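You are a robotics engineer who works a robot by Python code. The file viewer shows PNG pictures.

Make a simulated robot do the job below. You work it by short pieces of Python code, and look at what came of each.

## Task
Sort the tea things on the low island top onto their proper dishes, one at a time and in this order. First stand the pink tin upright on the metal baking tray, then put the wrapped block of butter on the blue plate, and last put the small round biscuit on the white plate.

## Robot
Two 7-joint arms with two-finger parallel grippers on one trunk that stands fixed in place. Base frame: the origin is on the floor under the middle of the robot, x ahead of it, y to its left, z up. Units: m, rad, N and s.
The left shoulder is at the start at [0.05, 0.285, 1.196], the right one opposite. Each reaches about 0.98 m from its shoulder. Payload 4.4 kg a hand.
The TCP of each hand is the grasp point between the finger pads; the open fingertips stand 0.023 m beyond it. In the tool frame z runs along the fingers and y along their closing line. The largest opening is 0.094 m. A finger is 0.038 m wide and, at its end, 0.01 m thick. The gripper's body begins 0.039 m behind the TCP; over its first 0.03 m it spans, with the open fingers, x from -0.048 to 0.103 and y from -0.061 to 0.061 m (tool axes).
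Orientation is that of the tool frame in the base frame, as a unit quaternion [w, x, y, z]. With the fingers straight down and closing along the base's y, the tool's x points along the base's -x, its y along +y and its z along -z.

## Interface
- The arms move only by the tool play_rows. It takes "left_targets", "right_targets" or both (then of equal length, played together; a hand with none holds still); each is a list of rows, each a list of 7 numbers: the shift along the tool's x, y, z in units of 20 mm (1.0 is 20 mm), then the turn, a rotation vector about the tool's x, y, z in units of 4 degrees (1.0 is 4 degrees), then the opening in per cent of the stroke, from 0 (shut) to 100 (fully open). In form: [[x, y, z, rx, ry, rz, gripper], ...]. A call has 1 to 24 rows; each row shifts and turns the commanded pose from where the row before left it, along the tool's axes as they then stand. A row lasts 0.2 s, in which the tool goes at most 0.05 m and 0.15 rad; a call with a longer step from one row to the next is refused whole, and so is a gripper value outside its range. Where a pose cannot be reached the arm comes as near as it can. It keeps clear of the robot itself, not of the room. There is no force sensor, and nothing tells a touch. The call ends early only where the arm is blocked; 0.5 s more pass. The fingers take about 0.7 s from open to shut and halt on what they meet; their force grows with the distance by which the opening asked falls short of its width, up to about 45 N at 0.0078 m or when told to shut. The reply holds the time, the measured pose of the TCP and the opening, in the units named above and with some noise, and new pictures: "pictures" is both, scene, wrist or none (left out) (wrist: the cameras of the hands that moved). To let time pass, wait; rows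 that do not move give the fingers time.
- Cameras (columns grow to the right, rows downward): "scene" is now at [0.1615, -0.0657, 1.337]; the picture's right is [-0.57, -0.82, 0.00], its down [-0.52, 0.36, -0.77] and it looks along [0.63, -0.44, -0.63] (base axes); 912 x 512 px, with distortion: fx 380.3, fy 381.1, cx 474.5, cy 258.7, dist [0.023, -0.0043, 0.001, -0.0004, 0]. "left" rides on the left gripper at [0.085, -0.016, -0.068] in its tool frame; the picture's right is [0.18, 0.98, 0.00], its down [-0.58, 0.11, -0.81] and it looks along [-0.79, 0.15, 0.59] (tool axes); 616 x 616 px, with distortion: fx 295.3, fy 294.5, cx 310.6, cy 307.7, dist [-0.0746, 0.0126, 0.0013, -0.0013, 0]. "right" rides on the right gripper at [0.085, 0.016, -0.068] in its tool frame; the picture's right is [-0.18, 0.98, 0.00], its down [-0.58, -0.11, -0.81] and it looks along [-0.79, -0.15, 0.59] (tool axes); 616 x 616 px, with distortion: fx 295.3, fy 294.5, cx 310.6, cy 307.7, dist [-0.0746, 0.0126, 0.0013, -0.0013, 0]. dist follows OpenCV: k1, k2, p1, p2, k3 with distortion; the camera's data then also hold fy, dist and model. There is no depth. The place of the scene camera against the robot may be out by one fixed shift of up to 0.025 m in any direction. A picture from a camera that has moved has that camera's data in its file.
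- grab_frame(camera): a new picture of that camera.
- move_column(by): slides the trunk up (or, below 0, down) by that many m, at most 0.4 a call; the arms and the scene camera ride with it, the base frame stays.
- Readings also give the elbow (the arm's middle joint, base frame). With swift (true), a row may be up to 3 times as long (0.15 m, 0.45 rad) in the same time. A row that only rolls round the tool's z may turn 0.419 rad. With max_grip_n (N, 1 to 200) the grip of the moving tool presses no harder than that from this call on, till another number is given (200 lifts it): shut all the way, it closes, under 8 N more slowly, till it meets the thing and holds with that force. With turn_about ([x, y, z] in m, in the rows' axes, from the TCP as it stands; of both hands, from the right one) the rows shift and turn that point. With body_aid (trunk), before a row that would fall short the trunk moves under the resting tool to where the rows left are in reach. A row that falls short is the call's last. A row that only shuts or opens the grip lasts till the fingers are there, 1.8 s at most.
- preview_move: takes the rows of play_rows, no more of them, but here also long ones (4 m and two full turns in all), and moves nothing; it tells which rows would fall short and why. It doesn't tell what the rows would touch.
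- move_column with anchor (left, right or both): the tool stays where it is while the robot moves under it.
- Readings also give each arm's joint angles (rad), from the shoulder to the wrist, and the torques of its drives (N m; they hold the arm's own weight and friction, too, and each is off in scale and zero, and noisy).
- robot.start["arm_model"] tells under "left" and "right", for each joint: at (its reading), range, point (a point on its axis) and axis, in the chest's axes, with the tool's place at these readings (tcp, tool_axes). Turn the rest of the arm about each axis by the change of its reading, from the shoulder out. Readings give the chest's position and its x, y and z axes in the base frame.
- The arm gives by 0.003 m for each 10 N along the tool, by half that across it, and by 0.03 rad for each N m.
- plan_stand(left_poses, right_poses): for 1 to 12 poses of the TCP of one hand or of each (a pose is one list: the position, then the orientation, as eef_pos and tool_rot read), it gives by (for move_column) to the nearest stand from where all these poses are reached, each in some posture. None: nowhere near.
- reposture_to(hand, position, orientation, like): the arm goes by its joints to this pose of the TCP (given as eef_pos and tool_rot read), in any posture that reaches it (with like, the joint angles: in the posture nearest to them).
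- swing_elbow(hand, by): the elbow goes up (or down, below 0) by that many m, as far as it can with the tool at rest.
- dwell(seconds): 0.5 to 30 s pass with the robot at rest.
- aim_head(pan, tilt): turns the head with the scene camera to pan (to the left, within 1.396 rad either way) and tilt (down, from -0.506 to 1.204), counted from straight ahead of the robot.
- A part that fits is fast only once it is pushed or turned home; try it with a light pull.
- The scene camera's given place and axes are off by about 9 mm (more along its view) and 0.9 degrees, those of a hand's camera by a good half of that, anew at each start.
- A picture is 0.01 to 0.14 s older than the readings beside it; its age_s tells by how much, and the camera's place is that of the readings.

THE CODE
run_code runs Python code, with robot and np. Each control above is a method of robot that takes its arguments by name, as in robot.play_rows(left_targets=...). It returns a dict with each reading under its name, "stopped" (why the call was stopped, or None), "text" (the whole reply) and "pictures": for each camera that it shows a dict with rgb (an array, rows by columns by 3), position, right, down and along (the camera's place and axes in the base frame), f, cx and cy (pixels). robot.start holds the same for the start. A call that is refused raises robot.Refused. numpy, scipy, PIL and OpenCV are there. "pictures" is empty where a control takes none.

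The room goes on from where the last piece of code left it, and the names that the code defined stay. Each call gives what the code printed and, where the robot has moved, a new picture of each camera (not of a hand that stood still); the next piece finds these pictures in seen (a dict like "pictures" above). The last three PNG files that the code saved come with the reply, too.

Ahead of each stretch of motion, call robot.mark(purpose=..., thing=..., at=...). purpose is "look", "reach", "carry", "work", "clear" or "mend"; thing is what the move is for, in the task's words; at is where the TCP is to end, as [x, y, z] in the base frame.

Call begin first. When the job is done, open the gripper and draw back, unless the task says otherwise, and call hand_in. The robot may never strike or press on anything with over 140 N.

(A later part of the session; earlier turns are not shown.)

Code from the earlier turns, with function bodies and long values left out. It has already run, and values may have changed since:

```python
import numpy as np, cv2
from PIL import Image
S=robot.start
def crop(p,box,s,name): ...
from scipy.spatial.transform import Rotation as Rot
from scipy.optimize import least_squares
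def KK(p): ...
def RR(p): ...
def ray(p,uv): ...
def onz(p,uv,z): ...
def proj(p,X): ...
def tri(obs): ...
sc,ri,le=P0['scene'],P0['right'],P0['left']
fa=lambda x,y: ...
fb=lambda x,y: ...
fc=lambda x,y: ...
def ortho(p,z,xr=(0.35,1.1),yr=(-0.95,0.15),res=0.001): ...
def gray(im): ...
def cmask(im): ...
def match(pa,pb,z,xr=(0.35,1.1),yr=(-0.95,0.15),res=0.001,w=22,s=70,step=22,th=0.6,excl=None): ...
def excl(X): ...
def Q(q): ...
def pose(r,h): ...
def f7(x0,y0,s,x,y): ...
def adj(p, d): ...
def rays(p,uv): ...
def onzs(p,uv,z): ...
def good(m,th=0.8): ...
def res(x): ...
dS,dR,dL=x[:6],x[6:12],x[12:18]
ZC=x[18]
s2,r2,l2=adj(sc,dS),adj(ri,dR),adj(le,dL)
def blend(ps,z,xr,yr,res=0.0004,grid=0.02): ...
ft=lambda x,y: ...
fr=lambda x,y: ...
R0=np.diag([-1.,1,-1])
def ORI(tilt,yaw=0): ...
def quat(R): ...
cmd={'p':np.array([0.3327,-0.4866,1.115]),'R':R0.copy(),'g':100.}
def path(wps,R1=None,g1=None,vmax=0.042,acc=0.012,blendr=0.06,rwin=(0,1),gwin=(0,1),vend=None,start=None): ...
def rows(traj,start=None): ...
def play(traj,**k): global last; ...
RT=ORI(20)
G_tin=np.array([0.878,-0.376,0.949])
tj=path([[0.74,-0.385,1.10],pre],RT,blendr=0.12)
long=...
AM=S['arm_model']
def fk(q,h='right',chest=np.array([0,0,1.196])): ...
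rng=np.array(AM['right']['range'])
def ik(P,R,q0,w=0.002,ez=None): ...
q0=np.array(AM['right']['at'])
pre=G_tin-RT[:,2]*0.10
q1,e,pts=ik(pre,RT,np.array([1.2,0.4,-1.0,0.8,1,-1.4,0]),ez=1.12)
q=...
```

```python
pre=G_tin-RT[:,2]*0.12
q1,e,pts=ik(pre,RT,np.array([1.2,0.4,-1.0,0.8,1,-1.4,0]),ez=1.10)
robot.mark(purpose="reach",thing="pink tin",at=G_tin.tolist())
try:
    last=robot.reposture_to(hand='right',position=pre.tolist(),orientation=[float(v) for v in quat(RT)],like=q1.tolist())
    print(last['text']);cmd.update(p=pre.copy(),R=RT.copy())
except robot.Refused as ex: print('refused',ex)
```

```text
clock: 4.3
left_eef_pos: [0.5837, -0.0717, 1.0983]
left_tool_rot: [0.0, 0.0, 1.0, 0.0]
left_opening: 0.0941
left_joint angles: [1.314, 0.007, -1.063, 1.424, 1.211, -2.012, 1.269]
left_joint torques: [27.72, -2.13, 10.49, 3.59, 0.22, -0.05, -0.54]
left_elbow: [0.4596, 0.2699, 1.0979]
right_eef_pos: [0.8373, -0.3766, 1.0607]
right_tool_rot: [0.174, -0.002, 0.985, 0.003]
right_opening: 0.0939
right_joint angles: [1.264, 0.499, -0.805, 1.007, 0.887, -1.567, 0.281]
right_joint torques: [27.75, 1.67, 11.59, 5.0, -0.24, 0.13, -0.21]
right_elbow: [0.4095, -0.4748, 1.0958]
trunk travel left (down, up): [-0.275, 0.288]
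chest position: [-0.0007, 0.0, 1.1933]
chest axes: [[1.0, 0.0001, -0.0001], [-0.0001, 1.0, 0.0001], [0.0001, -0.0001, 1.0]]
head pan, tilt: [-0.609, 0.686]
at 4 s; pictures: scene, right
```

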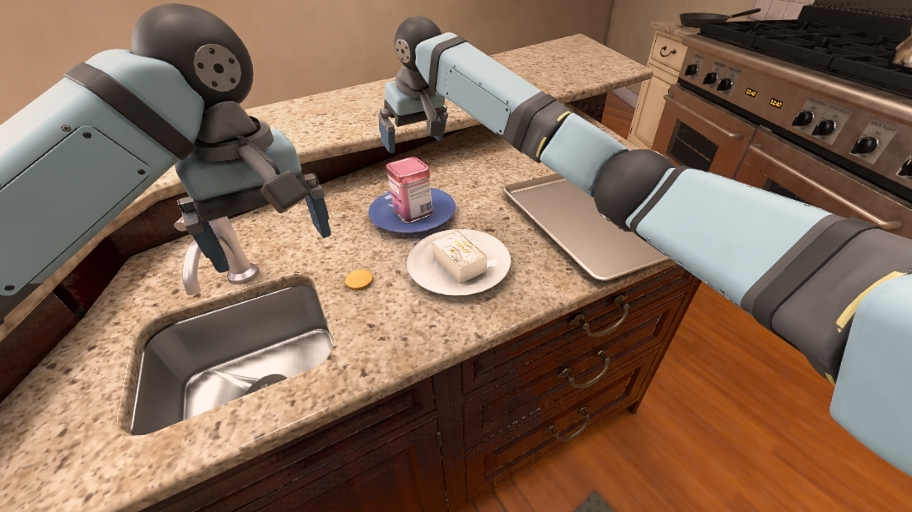

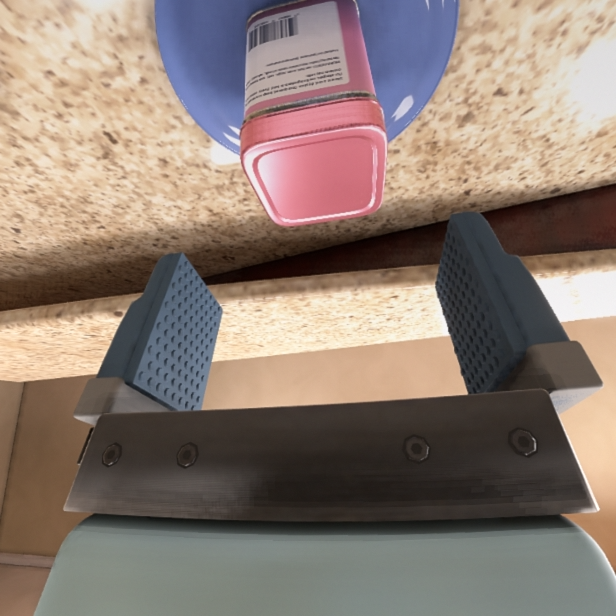

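```python
P1=dict(seen);r3=adj(P1['right'],dR);s3=adj(P1['scene'],dS)
Image.fromarray(blend([s3,r3],0.971,(0.82,0.94),(-0.44,-0.32),0.0002,0.01)).save('a.png')
Image.fromarray(blend([s3,r3],0.857,(0.80,0.92),(-0.44,-0.32),0.0002,0.01)).save('b.png')
m=match(s3,r3,ZC,xr=(0.7,1.15),yr=(-0.75,-0.1),s=20,th=0.8);print(len(m))
d=np.array([q[3]-q[2] for q in m]);print(np.median(d,0),d.std(0))
```

```text
99
[ 0.0028862  -0.00370813  0.        ] [0.00055793 0.00115742 0.        ]
at 4 s; pictures: a.png, b.png
```

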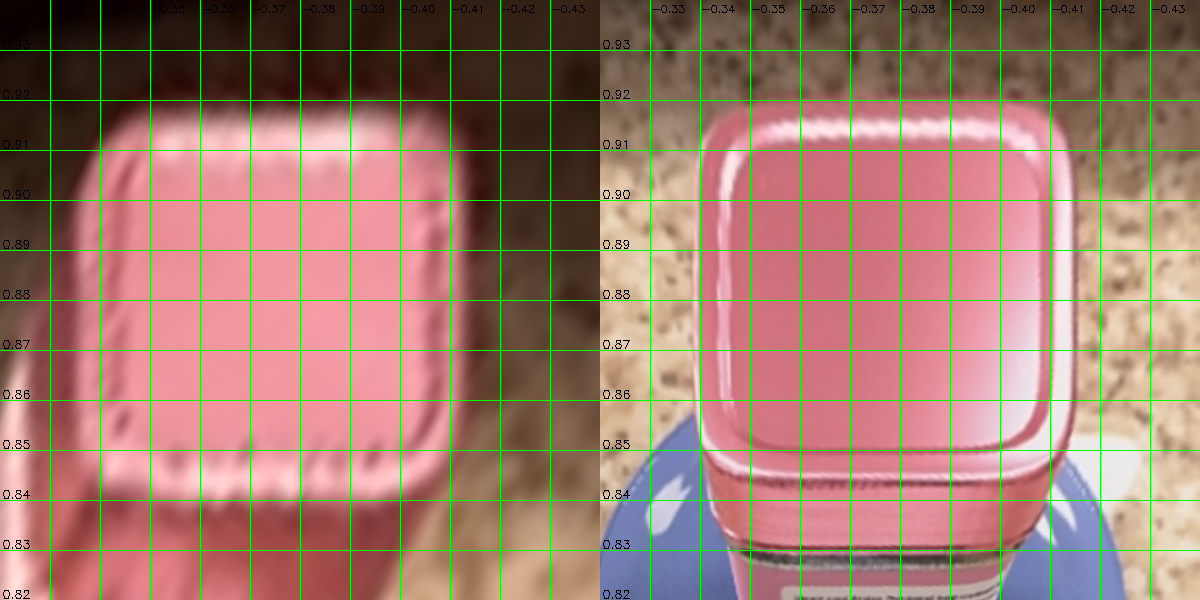

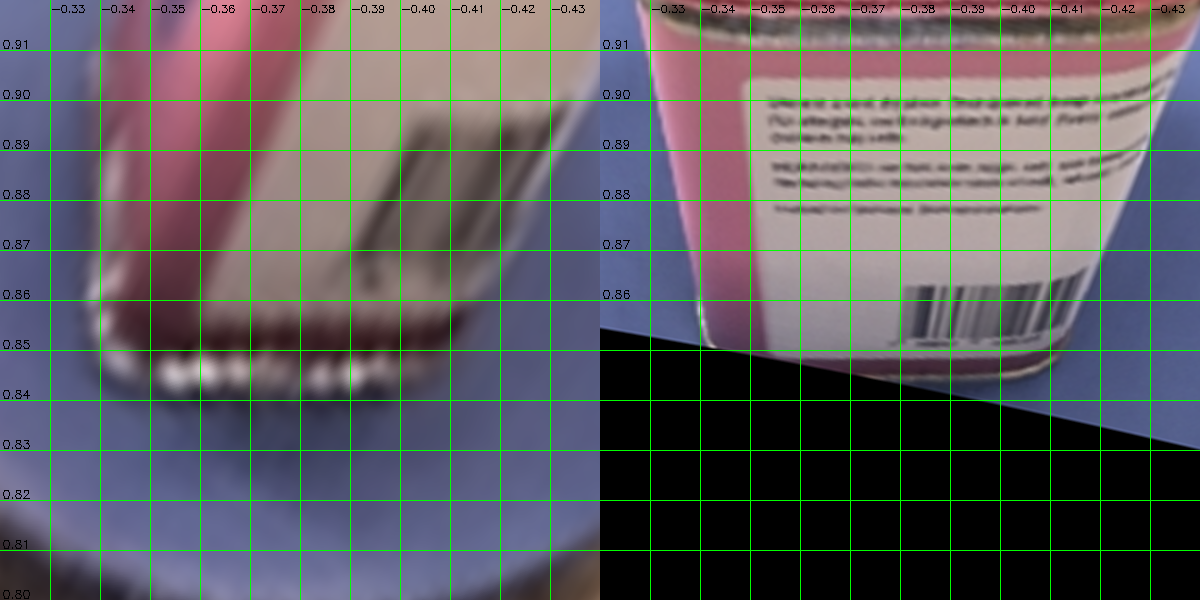

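```python
G_tin=np.array([0.879,-0.3768,0.950])
robot.mark(purpose="reach",thing="pink tin",at=G_tin.tolist())
tj=path([G_tin],vmax=0.03,acc=0.01,vend=0.006)
print(robot.preview_move(right_targets=rows(tj))['text'])
tj=tj+[(G_tin,RT,100),(G_tin,RT,0)]
r=play(tj,max_grip_n=30)
```

```text
every row is in reach
n 10 stopped None pos [ 0.8796 -0.3769  0.9498] err [ 0.0006 -0.0001 -0.0002] rot err deg [ 0.3  -0.04  0.29] open 0.0812 elbow [0.4278, -0.4225, 1.0752]
q [1.223, 0.375, -0.838, 0.695, 0.852, -1.323, 0.164] tau [30.46, 1.98, 8.84, 5.73, -0.3, 0.06, -0.3] chest [-0.0003, 0.0004, 1.1975]
at 7 s; pictures: scene, right
```

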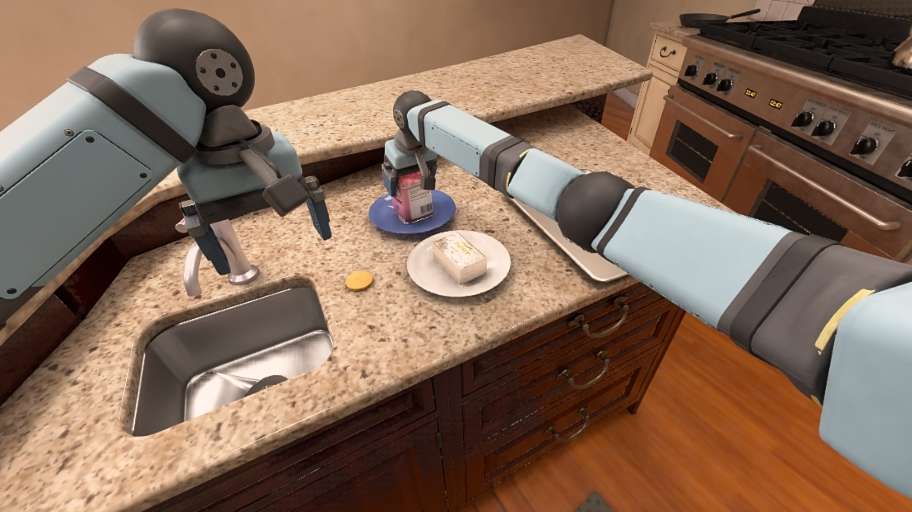

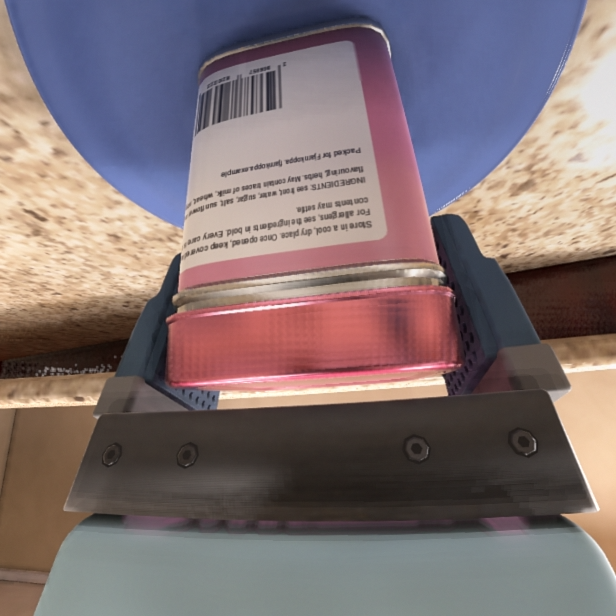

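```python
g=robot.grab_frame(camera='right');print(g['text'])
Image.fromarray(np.hstack([r['pictures']['right']['rgb'],g['pictures']['right']['rgb']])).save('a.png')
```

```text
taken
Traceback (most recent call last):
  File "code16", line 3, in <module>
    Image.fromarray(np.hstack([r['pictures']['right']['rgb'],g['pictures']['right']['rgb']])).save('a.png')
                               ~~~~~~~~~~~~~^^^^^^^^^
KeyError: 'right'
at 7 s; pictures: none, as the robot has not moved
```

```python
print({k:v for k,v in g.items() if k!='pictures'})
P2=dict(seen) if 'right' in seen else None
Image.fromarray(g['pictures']['right']['rgb']).resize((1232,1232),Image.BICUBIC).save('a.png')
r4=adj(g['pictures']['right'],dR)
t,R=pose(r,'right')
for w in (0.074,0.078,0.0812):
    tp=np.array([[0.0183,-w/2-0.001,0.0228],[0.0183,w/2+0.001,0.0228]]);print(w,proj(r4,tp@R.T+t).round(1).tolist())
```

```text
{'stopped': None, 'text': 'taken', 'taken': ''}
0.074 [[205.1, 251.9], [417.7, 222.4]]
0.078 [[200.2, 252.7], [423.8, 221.6]]
0.0812 [[196.3, 253.3], [428.7, 221.0]]
at 7 s; pictures: a.png
```

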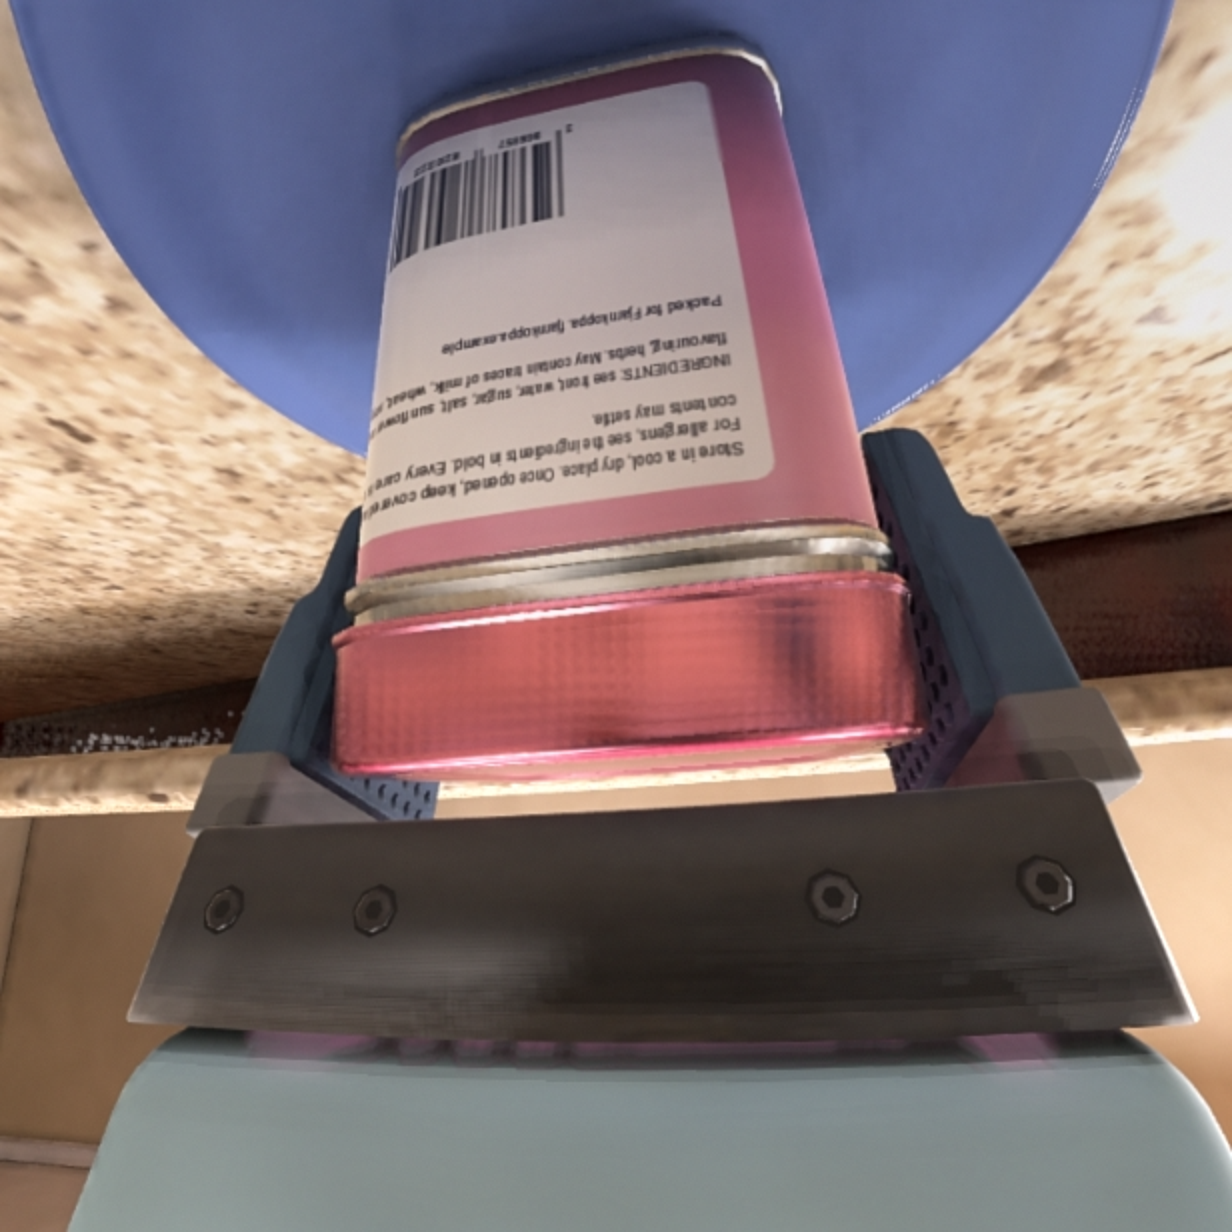

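```python
crop(P1['right'],(220,0,410,240),5,'a.png')
fl=lambda x,y:f7(0,0,2,x,y)
for z in (0.950,0.968):
    Image.fromarray(blend([r3,r4],z,(0.82,0.93),(-0.435,-0.32),0.0002,0.01)).save('b.png' if z<0.96 else 'c.png')
```

```text
at 7 s; pictures: a.png, b.png, c.png
```

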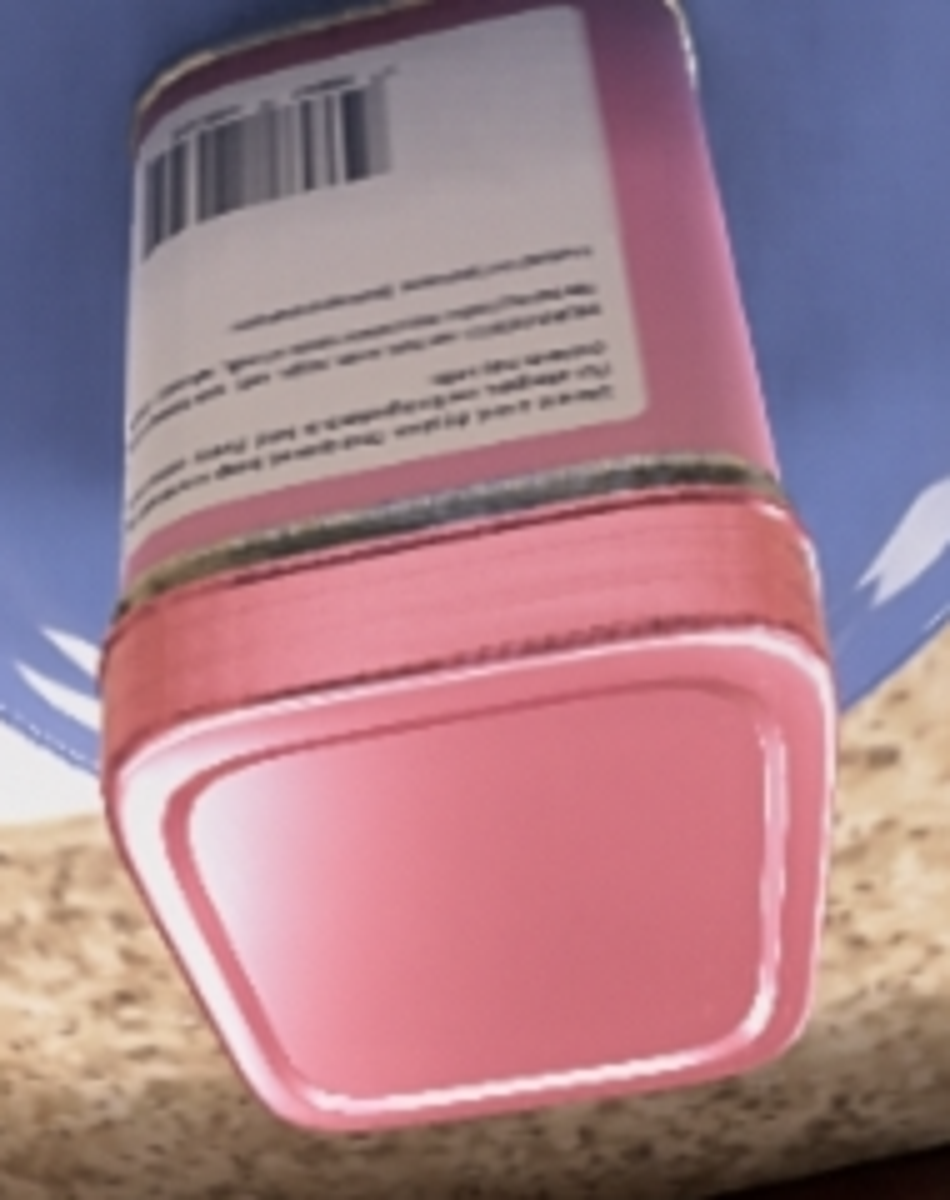

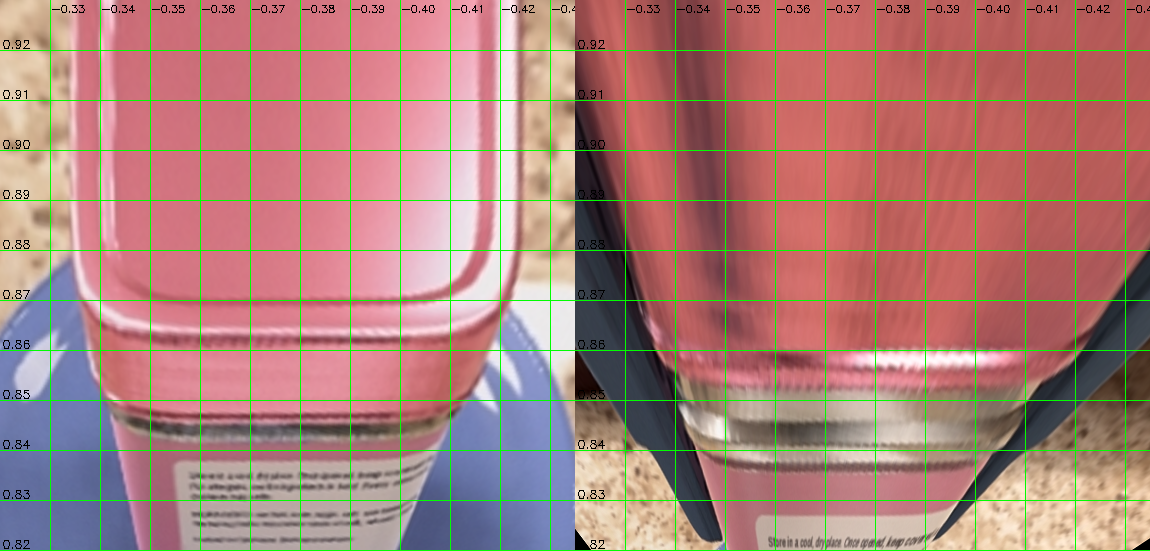

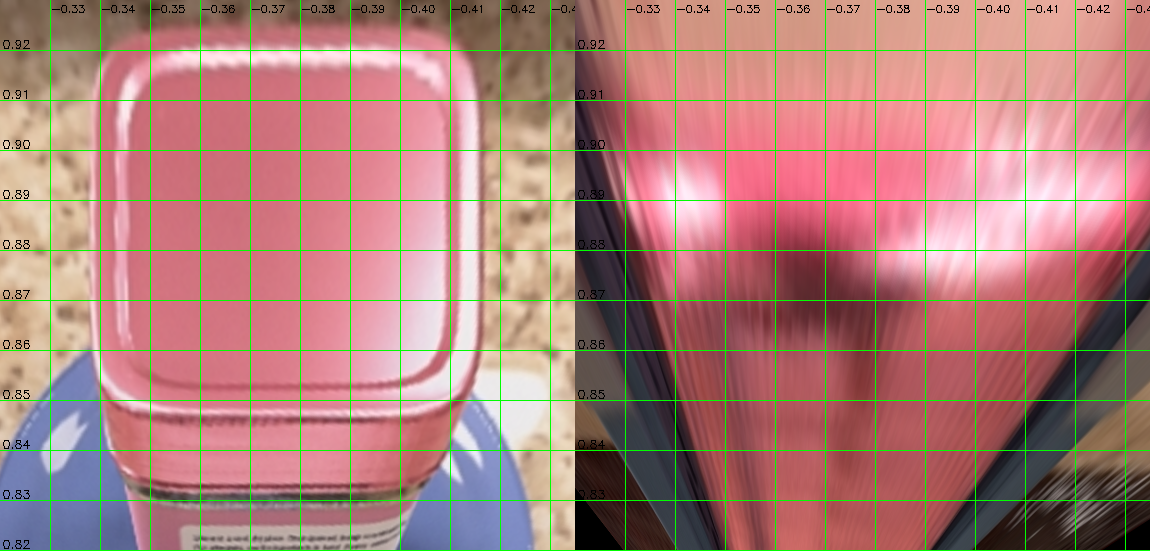

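```python
T_tin=np.array([0.635,-0.69,0.946])
robot.mark(purpose="carry",thing="pink tin",at=T_tin.tolist())
tj=path([G_tin+[-0.003,0,0.03],G_tin+[-0.012,-0.012,0.052]],vmax=0.025,acc=0.008,blendr=0.02)
r=play(tj)
```

```text
n 6 stopped None pos [ 0.8668 -0.39    1.0026] err [-0.0002 -0.0012  0.0006] rot err deg [ 0.32 -0.04  0.17] open 0.0812 elbow [0.4181, -0.4523, 1.0871]
q [1.243, 0.438, -0.813, 0.815, 0.86, -1.428, 0.188] tau [29.88, 2.09, 10.61, 5.21, -0.19, 0.18, -0.24] chest [-0.0002, 0.0003, 1.1975]
at 9 s; pictures: scene, right
```

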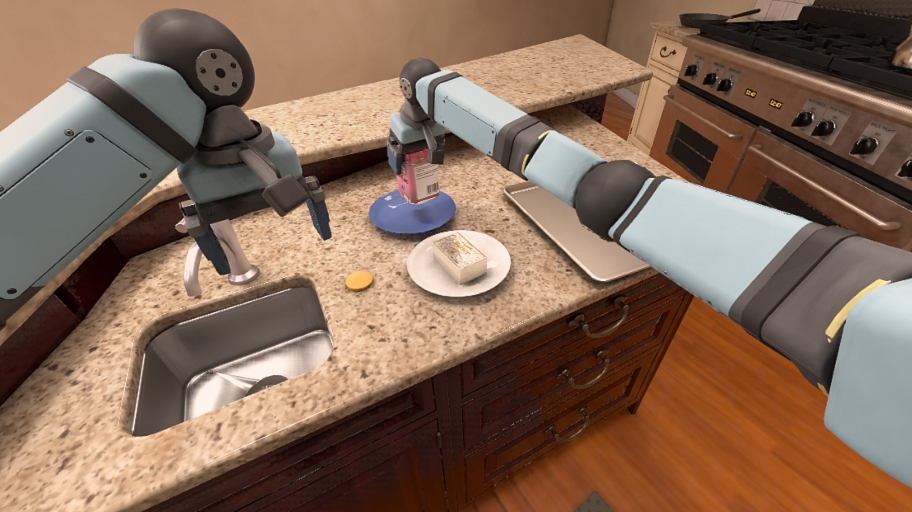

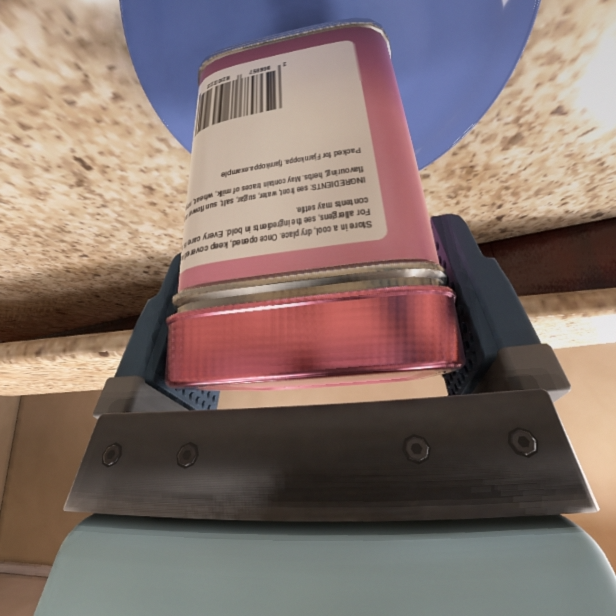

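```python
T_tin=np.array([0.630,-0.695,0.9458]);RT2=ORI(20,-10)
robot.mark(purpose="carry",thing="pink tin",at=T_tin.tolist())
tj=path([[T_tin[0],T_tin[1],1.012],T_tin],RT2,vmax=0.042,acc=0.012,vend=0.004,blendr=0.06,rwin=(0,0.8))
print(len(tj),np.array([t[0] for t in tj]).round(3)[-8:])
pv=robot.preview_move(right_targets=rows(tj))['text'];print(pv)
if 'every row' in pv: r=play(tj)
```

```text
18 [[ 0.659 -0.658  1.01 ]
 [ 0.645 -0.676  1.004]
 [ 0.635 -0.688  0.991]
 [ 0.631 -0.693  0.976]
 [ 0.63  -0.695  0.963]
 [ 0.63  -0.695  0.954]
 [ 0.63  -0.695  0.948]
 [ 0.63  -0.695  0.946]]
every row is in reach
n 18 stopped None pos [ 0.6293 -0.6954  0.947 ] err [-0.0007 -0.0004  0.0012] rot err deg [-0.02 -0.    0.21] open 0.0812 elbow [0.1767, -0.668, 1.0726]
q [0.703, 1.166, -0.581, 1.337, 1.176, -1.307, 0.175] tau [15.89, 14.67, 13.94, 3.84, -0.18, 0.02, -0.19] chest [-0.0007, 0.0003, 1.1958]
at 12 s; pictures: scene, right
```

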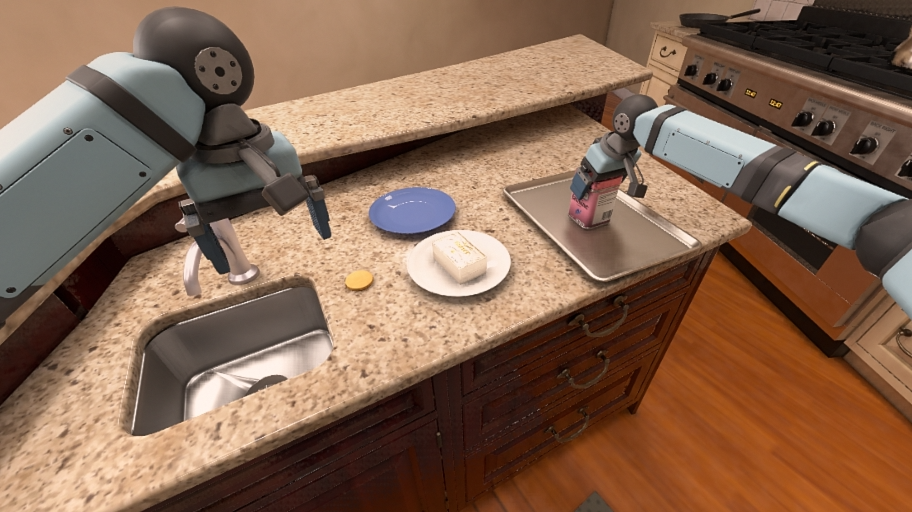

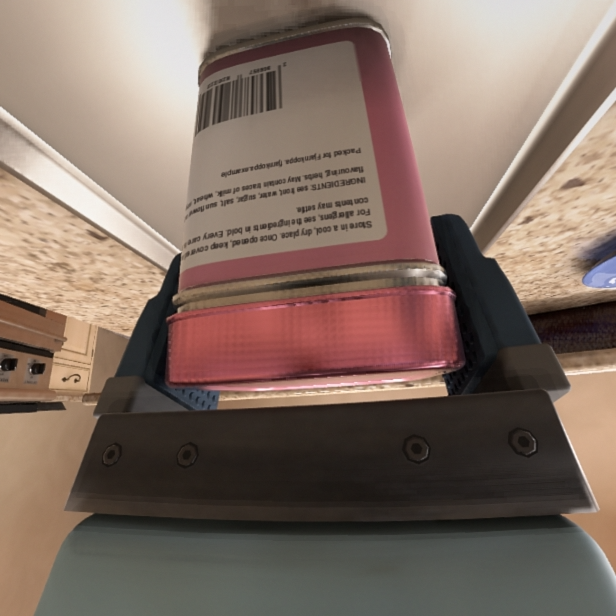

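```python
P3=dict(seen)
crop(P3['scene'],(550,160,650,250),10,'a.png');crop(P3['right'],(170,0,420,110),5,'b.png')
s5=adj(P3['scene'],dS);r5=adj(P3['right'],dR)
m=match(s5,r5,ZC,xr=(0.6,1.15),yr=(-1.1,-0.4),s=20,th=0.6);print(len(m))
```

```text
28
at 12 s; pictures: a.png, b.png
```

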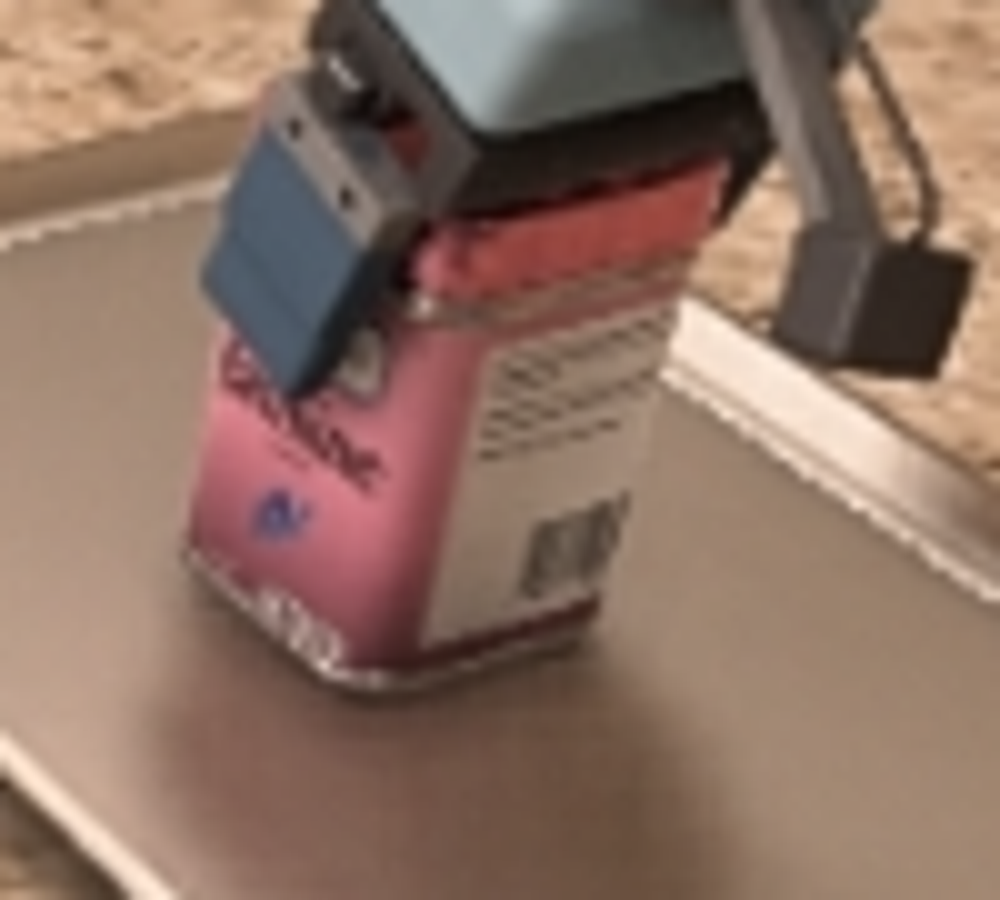

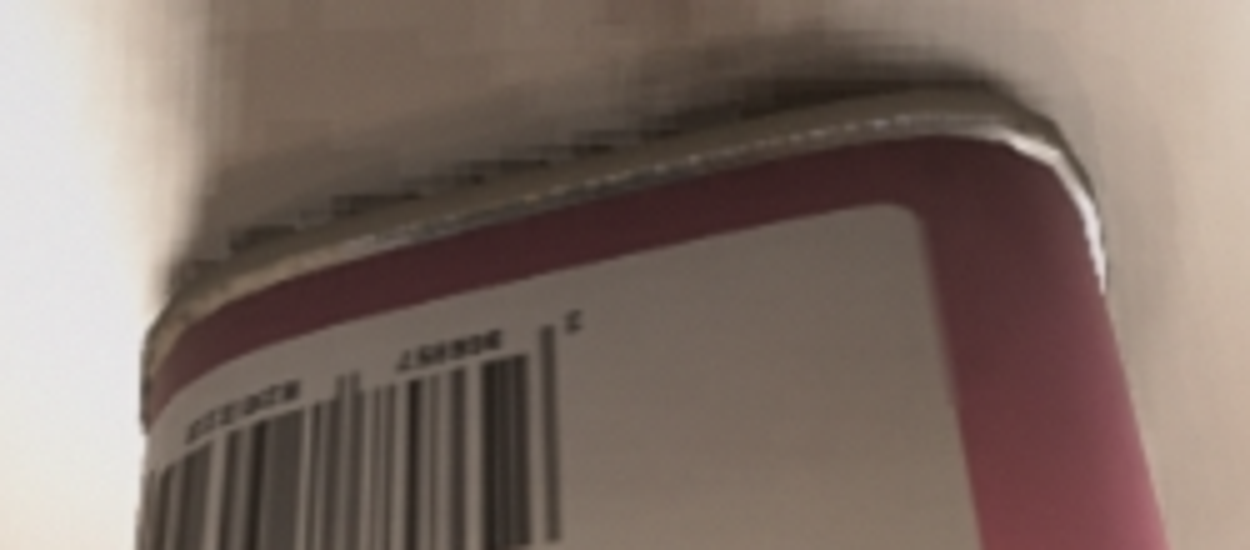

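```python
T2=T_tin+[0,0,-0.0015]
r=play([(T2,RT2,0),(T2,RT2,0)])
robot.mark(purpose="clear",thing="pink tin",at=(T2+[-0.012,0.002,0.075]).tolist())
r=play([(T2,RT2,100)])
G_but=np.array([0.658,-0.360,0.890]);preb=G_but-RT[:,2]*0.085
up=T2+[-0.014,0.002,0.095]
tj=path([up,[0.62,-0.40,1.03],preb],RT,g1=86,vmax=0.042,acc=0.012,blendr=0.035,rwin=(0.25,0.9),gwin=(0.4,0.9))
print(np.array([t[0] for t in tj]).round(3))
pv=robot.preview_move(right_targets=rows(tj))['text'];print(pv)
if 'every row' in pv and r['right_opening']>0.092:
    robot.mark(purpose="reach",thing="wrapped block of butter",at=G_but.tolist())
    r=play(tj)
```

```text
n 2 stopped None pos [ 0.6293 -0.6954  0.947 ] err [-0.0007 -0.0004  0.0027] rot err deg [ 0.09 -0.01  0.23] open 0.0812 elbow [0.1767, -0.668, 1.0726]
q [0.703, 1.166, -0.581, 1.337, 1.176, -1.306, 0.175] tau [15.25, 14.38, 12.35, 3.48, -0.04, -0.4, -0.18] chest [-0.0008, 0.0006, 1.1958]
n 1 stopped None pos [ 0.6299 -0.6961  0.9426] err [-0.0001 -0.0011 -0.0017] rot err deg [ 0.09 -0.01  0.23] open 0.0938 elbow [0.1727, -0.6667, 1.0757]
q [0.7, 1.166, -0.583, 1.337, 1.176, -1.302, 0.175] tau [16.12, 15.36, 15.14, 3.94, -0.21, 0.2, -0.17] chest [-0.0002, -0.0001, 1.1956]
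[[ 0.629 -0.695  0.951]
 [ 0.626 -0.694  0.969]
 [ 0.622 -0.694  0.999]
 [ 0.617 -0.679  1.034]
 [ 0.617 -0.638  1.038]
 [ 0.617 -0.596  1.036]
 [ 0.618 -0.554  1.035]
 [ 0.618 -0.512  1.034]
 [ 0.619 -0.47   1.032]
 [ 0.62  -0.429  1.031]
 [ 0.622 -0.392  1.015]
 [ 0.626 -0.374  0.991]
 [ 0.628 -0.364  0.975]
 [ 0.629 -0.36   0.97 ]]
every row is in reach
n 14 stopped None pos [ 0.6297 -0.3603  0.9706] err [ 0.0008 -0.0003  0.0007] rot err deg [-0.02 -0.04  0.11] open 0.0812 elbow [0.2705, -0.594, 1.0133]
q [0.827, 0.862, -0.757, 1.822, 0.937, -1.59, 0.67] tau [19.34, 7.31, 13.72, 3.92, -0.31, -0.01, -0.28] chest [-0.0005, 0.0002, 1.1963]
at 17 s; pictures: scene, right
```

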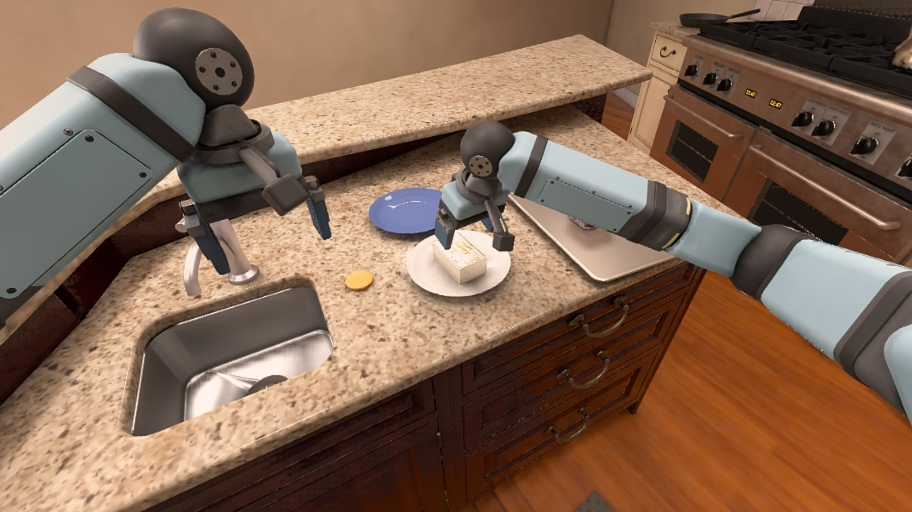

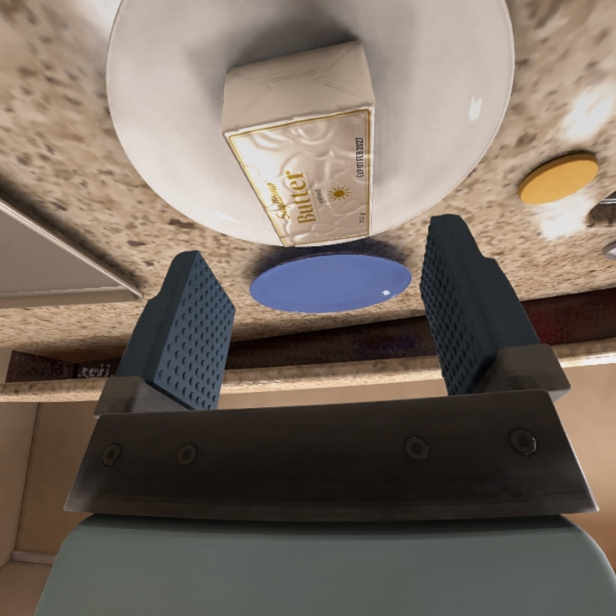

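```python
P4=dict(seen);R4=r;s6=adj(P4['scene'],dS);r6=adj(P4['right'],dR)
Image.fromarray(blend([s2,r6],0.896,(0.59,0.73),(-0.42,-0.30),0.0002,0.01)).save('a.png')
Image.fromarray(blend([s2,r6],0.858,(0.68,0.78),(-0.24,-0.13),0.0002,0.01)).save('b.png')
Image.fromarray(blend([s6,r6],0.868,(0.52,1.0),(-0.5,-0.24),0.0006)).save('c.png')
m=match(s2,r6,ZC,xr=(0.5,1.0),yr=(-0.6,-0.1),s=15,th=0.75,w=16,step=12,excl=excl);print(len(m))
d=np.array([q[3]-q[2] for q in m]);print(np.median(d,0),d.std(0))
```

```text
134
[ 0.00210981 -0.0021469   0.        ] [0.00085467 0.00121291 0.        ]
at 17 s; pictures: a.png, b.png, c.png
```

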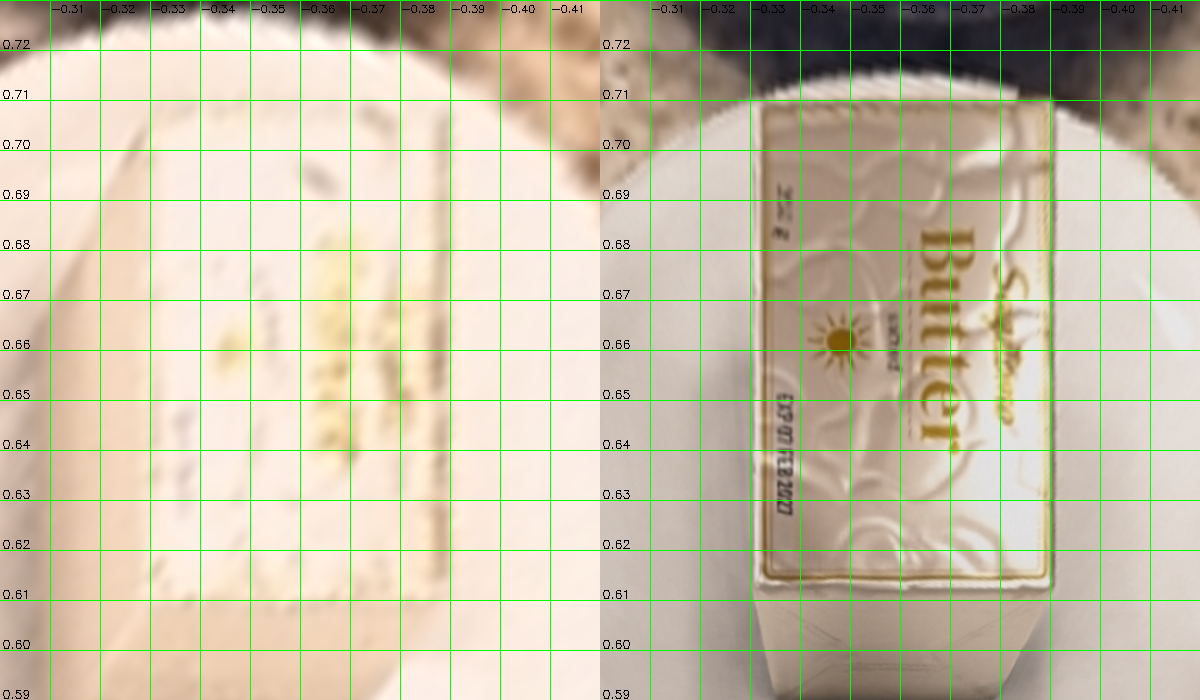

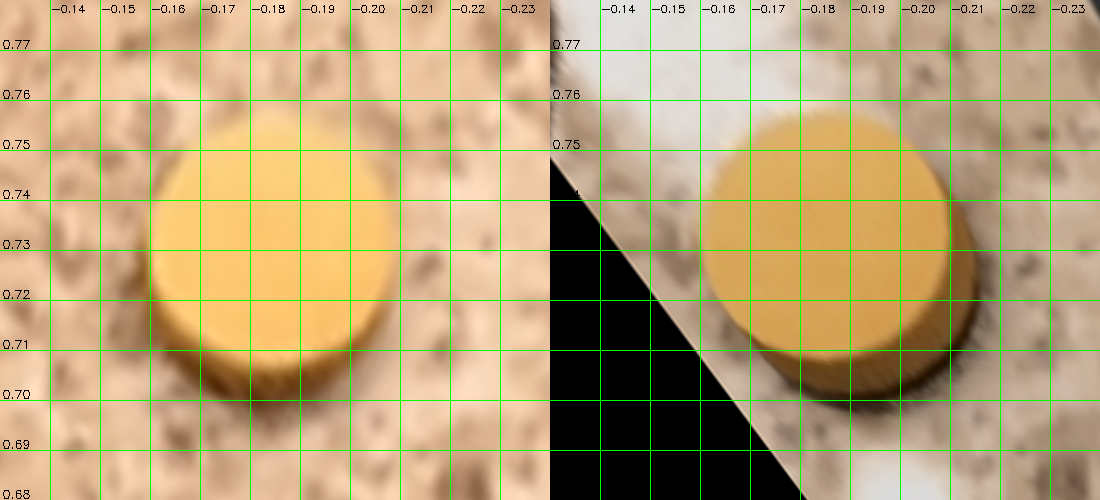

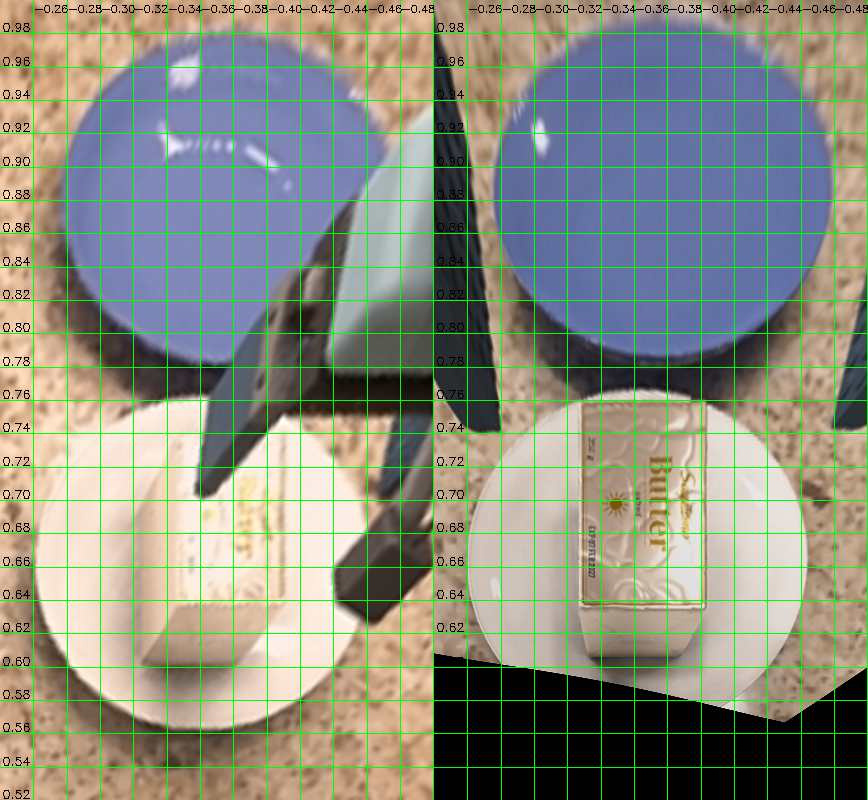

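```python
G_but=np.array([0.658,-0.3608,0.890])
robot.mark(purpose="reach",thing="wrapped block of butter",at=G_but.tolist())
tj=path([G_but],vmax=0.03,acc=0.01,vend=0.005)
tj=tj+[(G_but,RT,86),(G_but,RT,0)]
r=play(tj,max_grip_n=18)
```

```text
n 10 stopped None pos [ 0.6594 -0.3612  0.8904] err [ 0.0014 -0.0004  0.0004] rot err deg [-0.02 -0.04  0.11] open 0.062 elbow [0.273, -0.5764, 0.9892]
q [0.775, 0.806, -0.819, 1.677, 0.86, -1.442, 0.621] tau [20.11, 7.46, 14.14, 4.85, -0.29, -0.13, -0.21] chest [-0.0005, 0.0002, 1.1956]
at 20 s; pictures: scene, right
```

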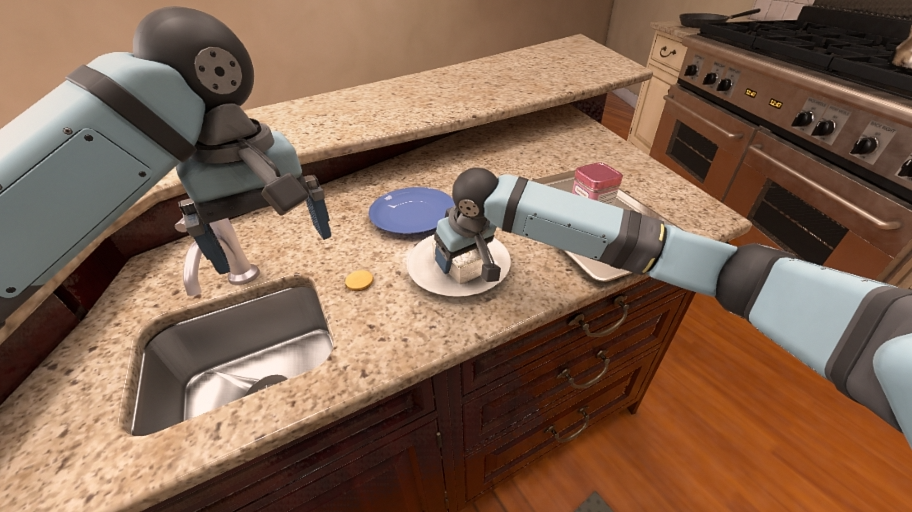

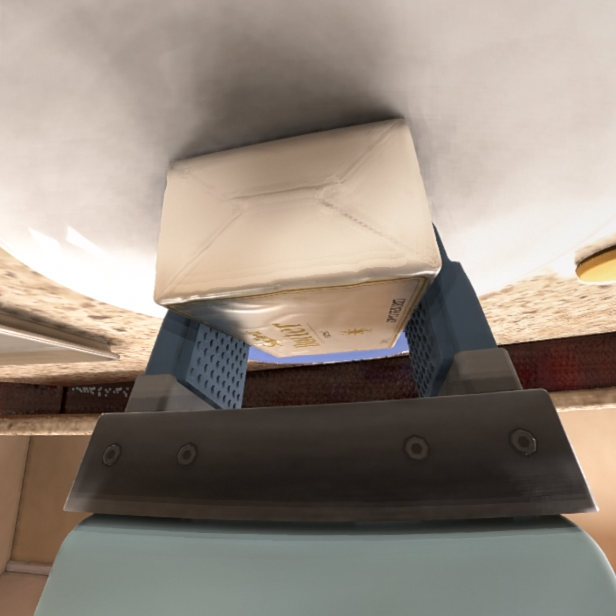

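```python
P5=dict(seen)
T_but=np.array([0.878,-0.3765,0.8895])
robot.mark(purpose="carry",thing="wrapped block of butter",at=T_but.tolist())
tj=path([G_but+[0,0,0.06],T_but+[0,0,0.06],T_but],vmax=0.036,acc=0.009,vend=0.004,blendr=0.045)
print(np.array([t[0] for t in tj]).round(3))
pv=robot.preview_move(right_targets=rows(tj))['text'];print(pv)
if 'every row' in pv: r=play(tj)
```

```text
[[ 0.658 -0.361  0.895]
 [ 0.658 -0.361  0.909]
 [ 0.663 -0.361  0.931]
 [ 0.688 -0.363  0.948]
 [ 0.723 -0.365  0.95 ]
 [ 0.759 -0.368  0.95 ]
 [ 0.793 -0.37   0.95 ]
 [ 0.822 -0.373  0.95 ]
 [ 0.848 -0.374  0.948]
 [ 0.867 -0.376  0.938]
 [ 0.876 -0.376  0.922]
 [ 0.878 -0.376  0.908]
 [ 0.878 -0.376  0.898]
 [ 0.878 -0.376  0.892]
 [ 0.878 -0.376  0.89 ]]
every row is in reach
n 15 stopped None pos [ 0.8779 -0.3767  0.8896] err [-0.0001 -0.0002  0.0001] rot err deg [-0.02 -0.04  0.11] open 0.062 elbow [0.4243, -0.4129, 1.0527]
q [1.171, 0.342, -0.827, 0.616, 0.827, -1.23, 0.134] tau [30.36, 1.9, 8.8, 6.01, -0.1, 0.09, -0.21] chest [-0.0007, 0.0002, 1.1957]
at 23 s; pictures: scene, right
```

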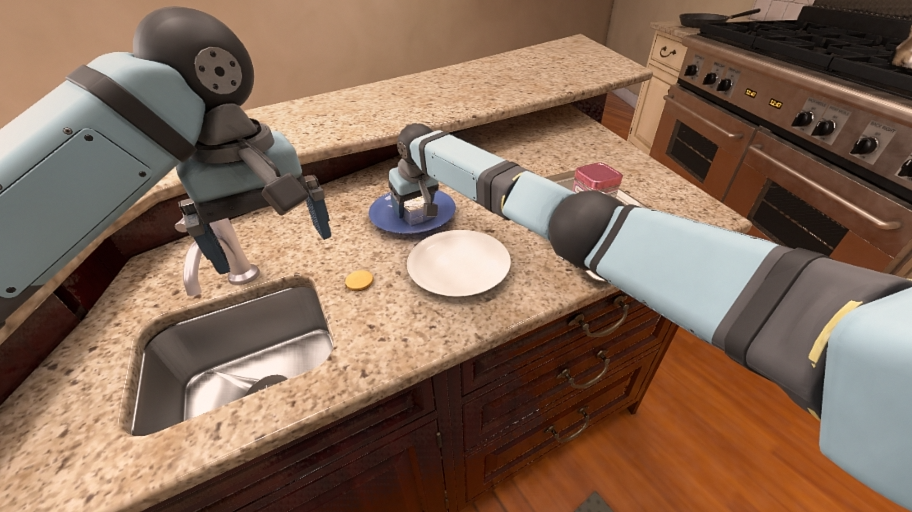

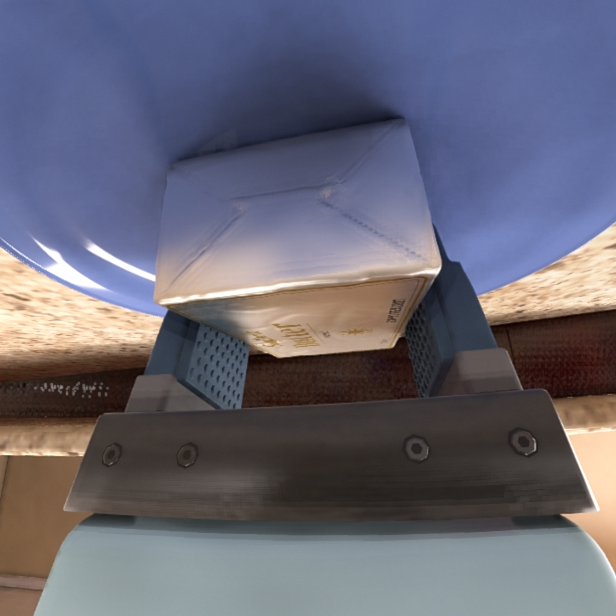

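```python
robot.mark(purpose="clear",thing="wrapped block of butter",at=(T_but+[-0.022,0,0.065]).tolist())
r=play([(T_but,RT,84)])
G_bis=np.array([0.7315,-0.1848,0.875]);prec=G_bis+[0,0,0.045]
tj=path([T_but+[-0.025,0,0.075],G_bis+[0.012,-0.018,0.085],prec],R0,g1=74,vmax=0.04,acc=0.011,blendr=0.035,rwin=(0.25,0.9),gwin=(0.4,0.9))
print(np.array([t[0] for t in tj]).round(3))
pv=robot.preview_move(right_targets=rows(tj))['text'];print(pv)
if 'every row' in pv and r['right_opening']>0.075:
    robot.mark(purpose="reach",thing="small round biscuit",at=G_bis.tolist())
    r=play(tj)
```

```text
n 1 stopped None pos [ 0.8791 -0.3771  0.8891] err [ 0.0011 -0.0006 -0.0004] rot err deg [-0.02 -0.04  0.11] open 0.0789 elbow [0.4241, -0.4118, 1.0547]
q [1.171, 0.342, -0.827, 0.616, 0.827, -1.23, 0.134] tau [29.27, 2.21, 8.47, 6.11, -0.14, 0.11, -0.19] chest [-0.0006, 0.0002, 1.1956]
[[ 0.876 -0.376  0.895]
 [ 0.871 -0.376  0.909]
 [ 0.863 -0.376  0.933]
 [ 0.847 -0.365  0.96 ]
 [ 0.826 -0.334  0.963]
 [ 0.806 -0.302  0.963]
 [ 0.786 -0.27   0.962]
 [ 0.766 -0.238  0.961]
 [ 0.748 -0.209  0.954]
 [ 0.737 -0.194  0.938]
 [ 0.733 -0.187  0.925]
 [ 0.732 -0.185  0.92 ]]
every row is in reach
n 12 stopped None pos [ 0.7321 -0.1838  0.9194] err [ 0.0006  0.001  -0.0006] rot err deg [-0.23  0.   -0.11] open 0.0694 elbow [0.405, -0.4039, 1.0079]
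q [1.051, 0.325, -0.901, 1.201, 0.92, -1.791, 0.637] tau [26.89, 1.28, 12.49, 5.99, -0.18, -0.33, -0.39] chest [-0.0005, 0.0002, 1.1957]
at 27 s; pictures: scene, right
```

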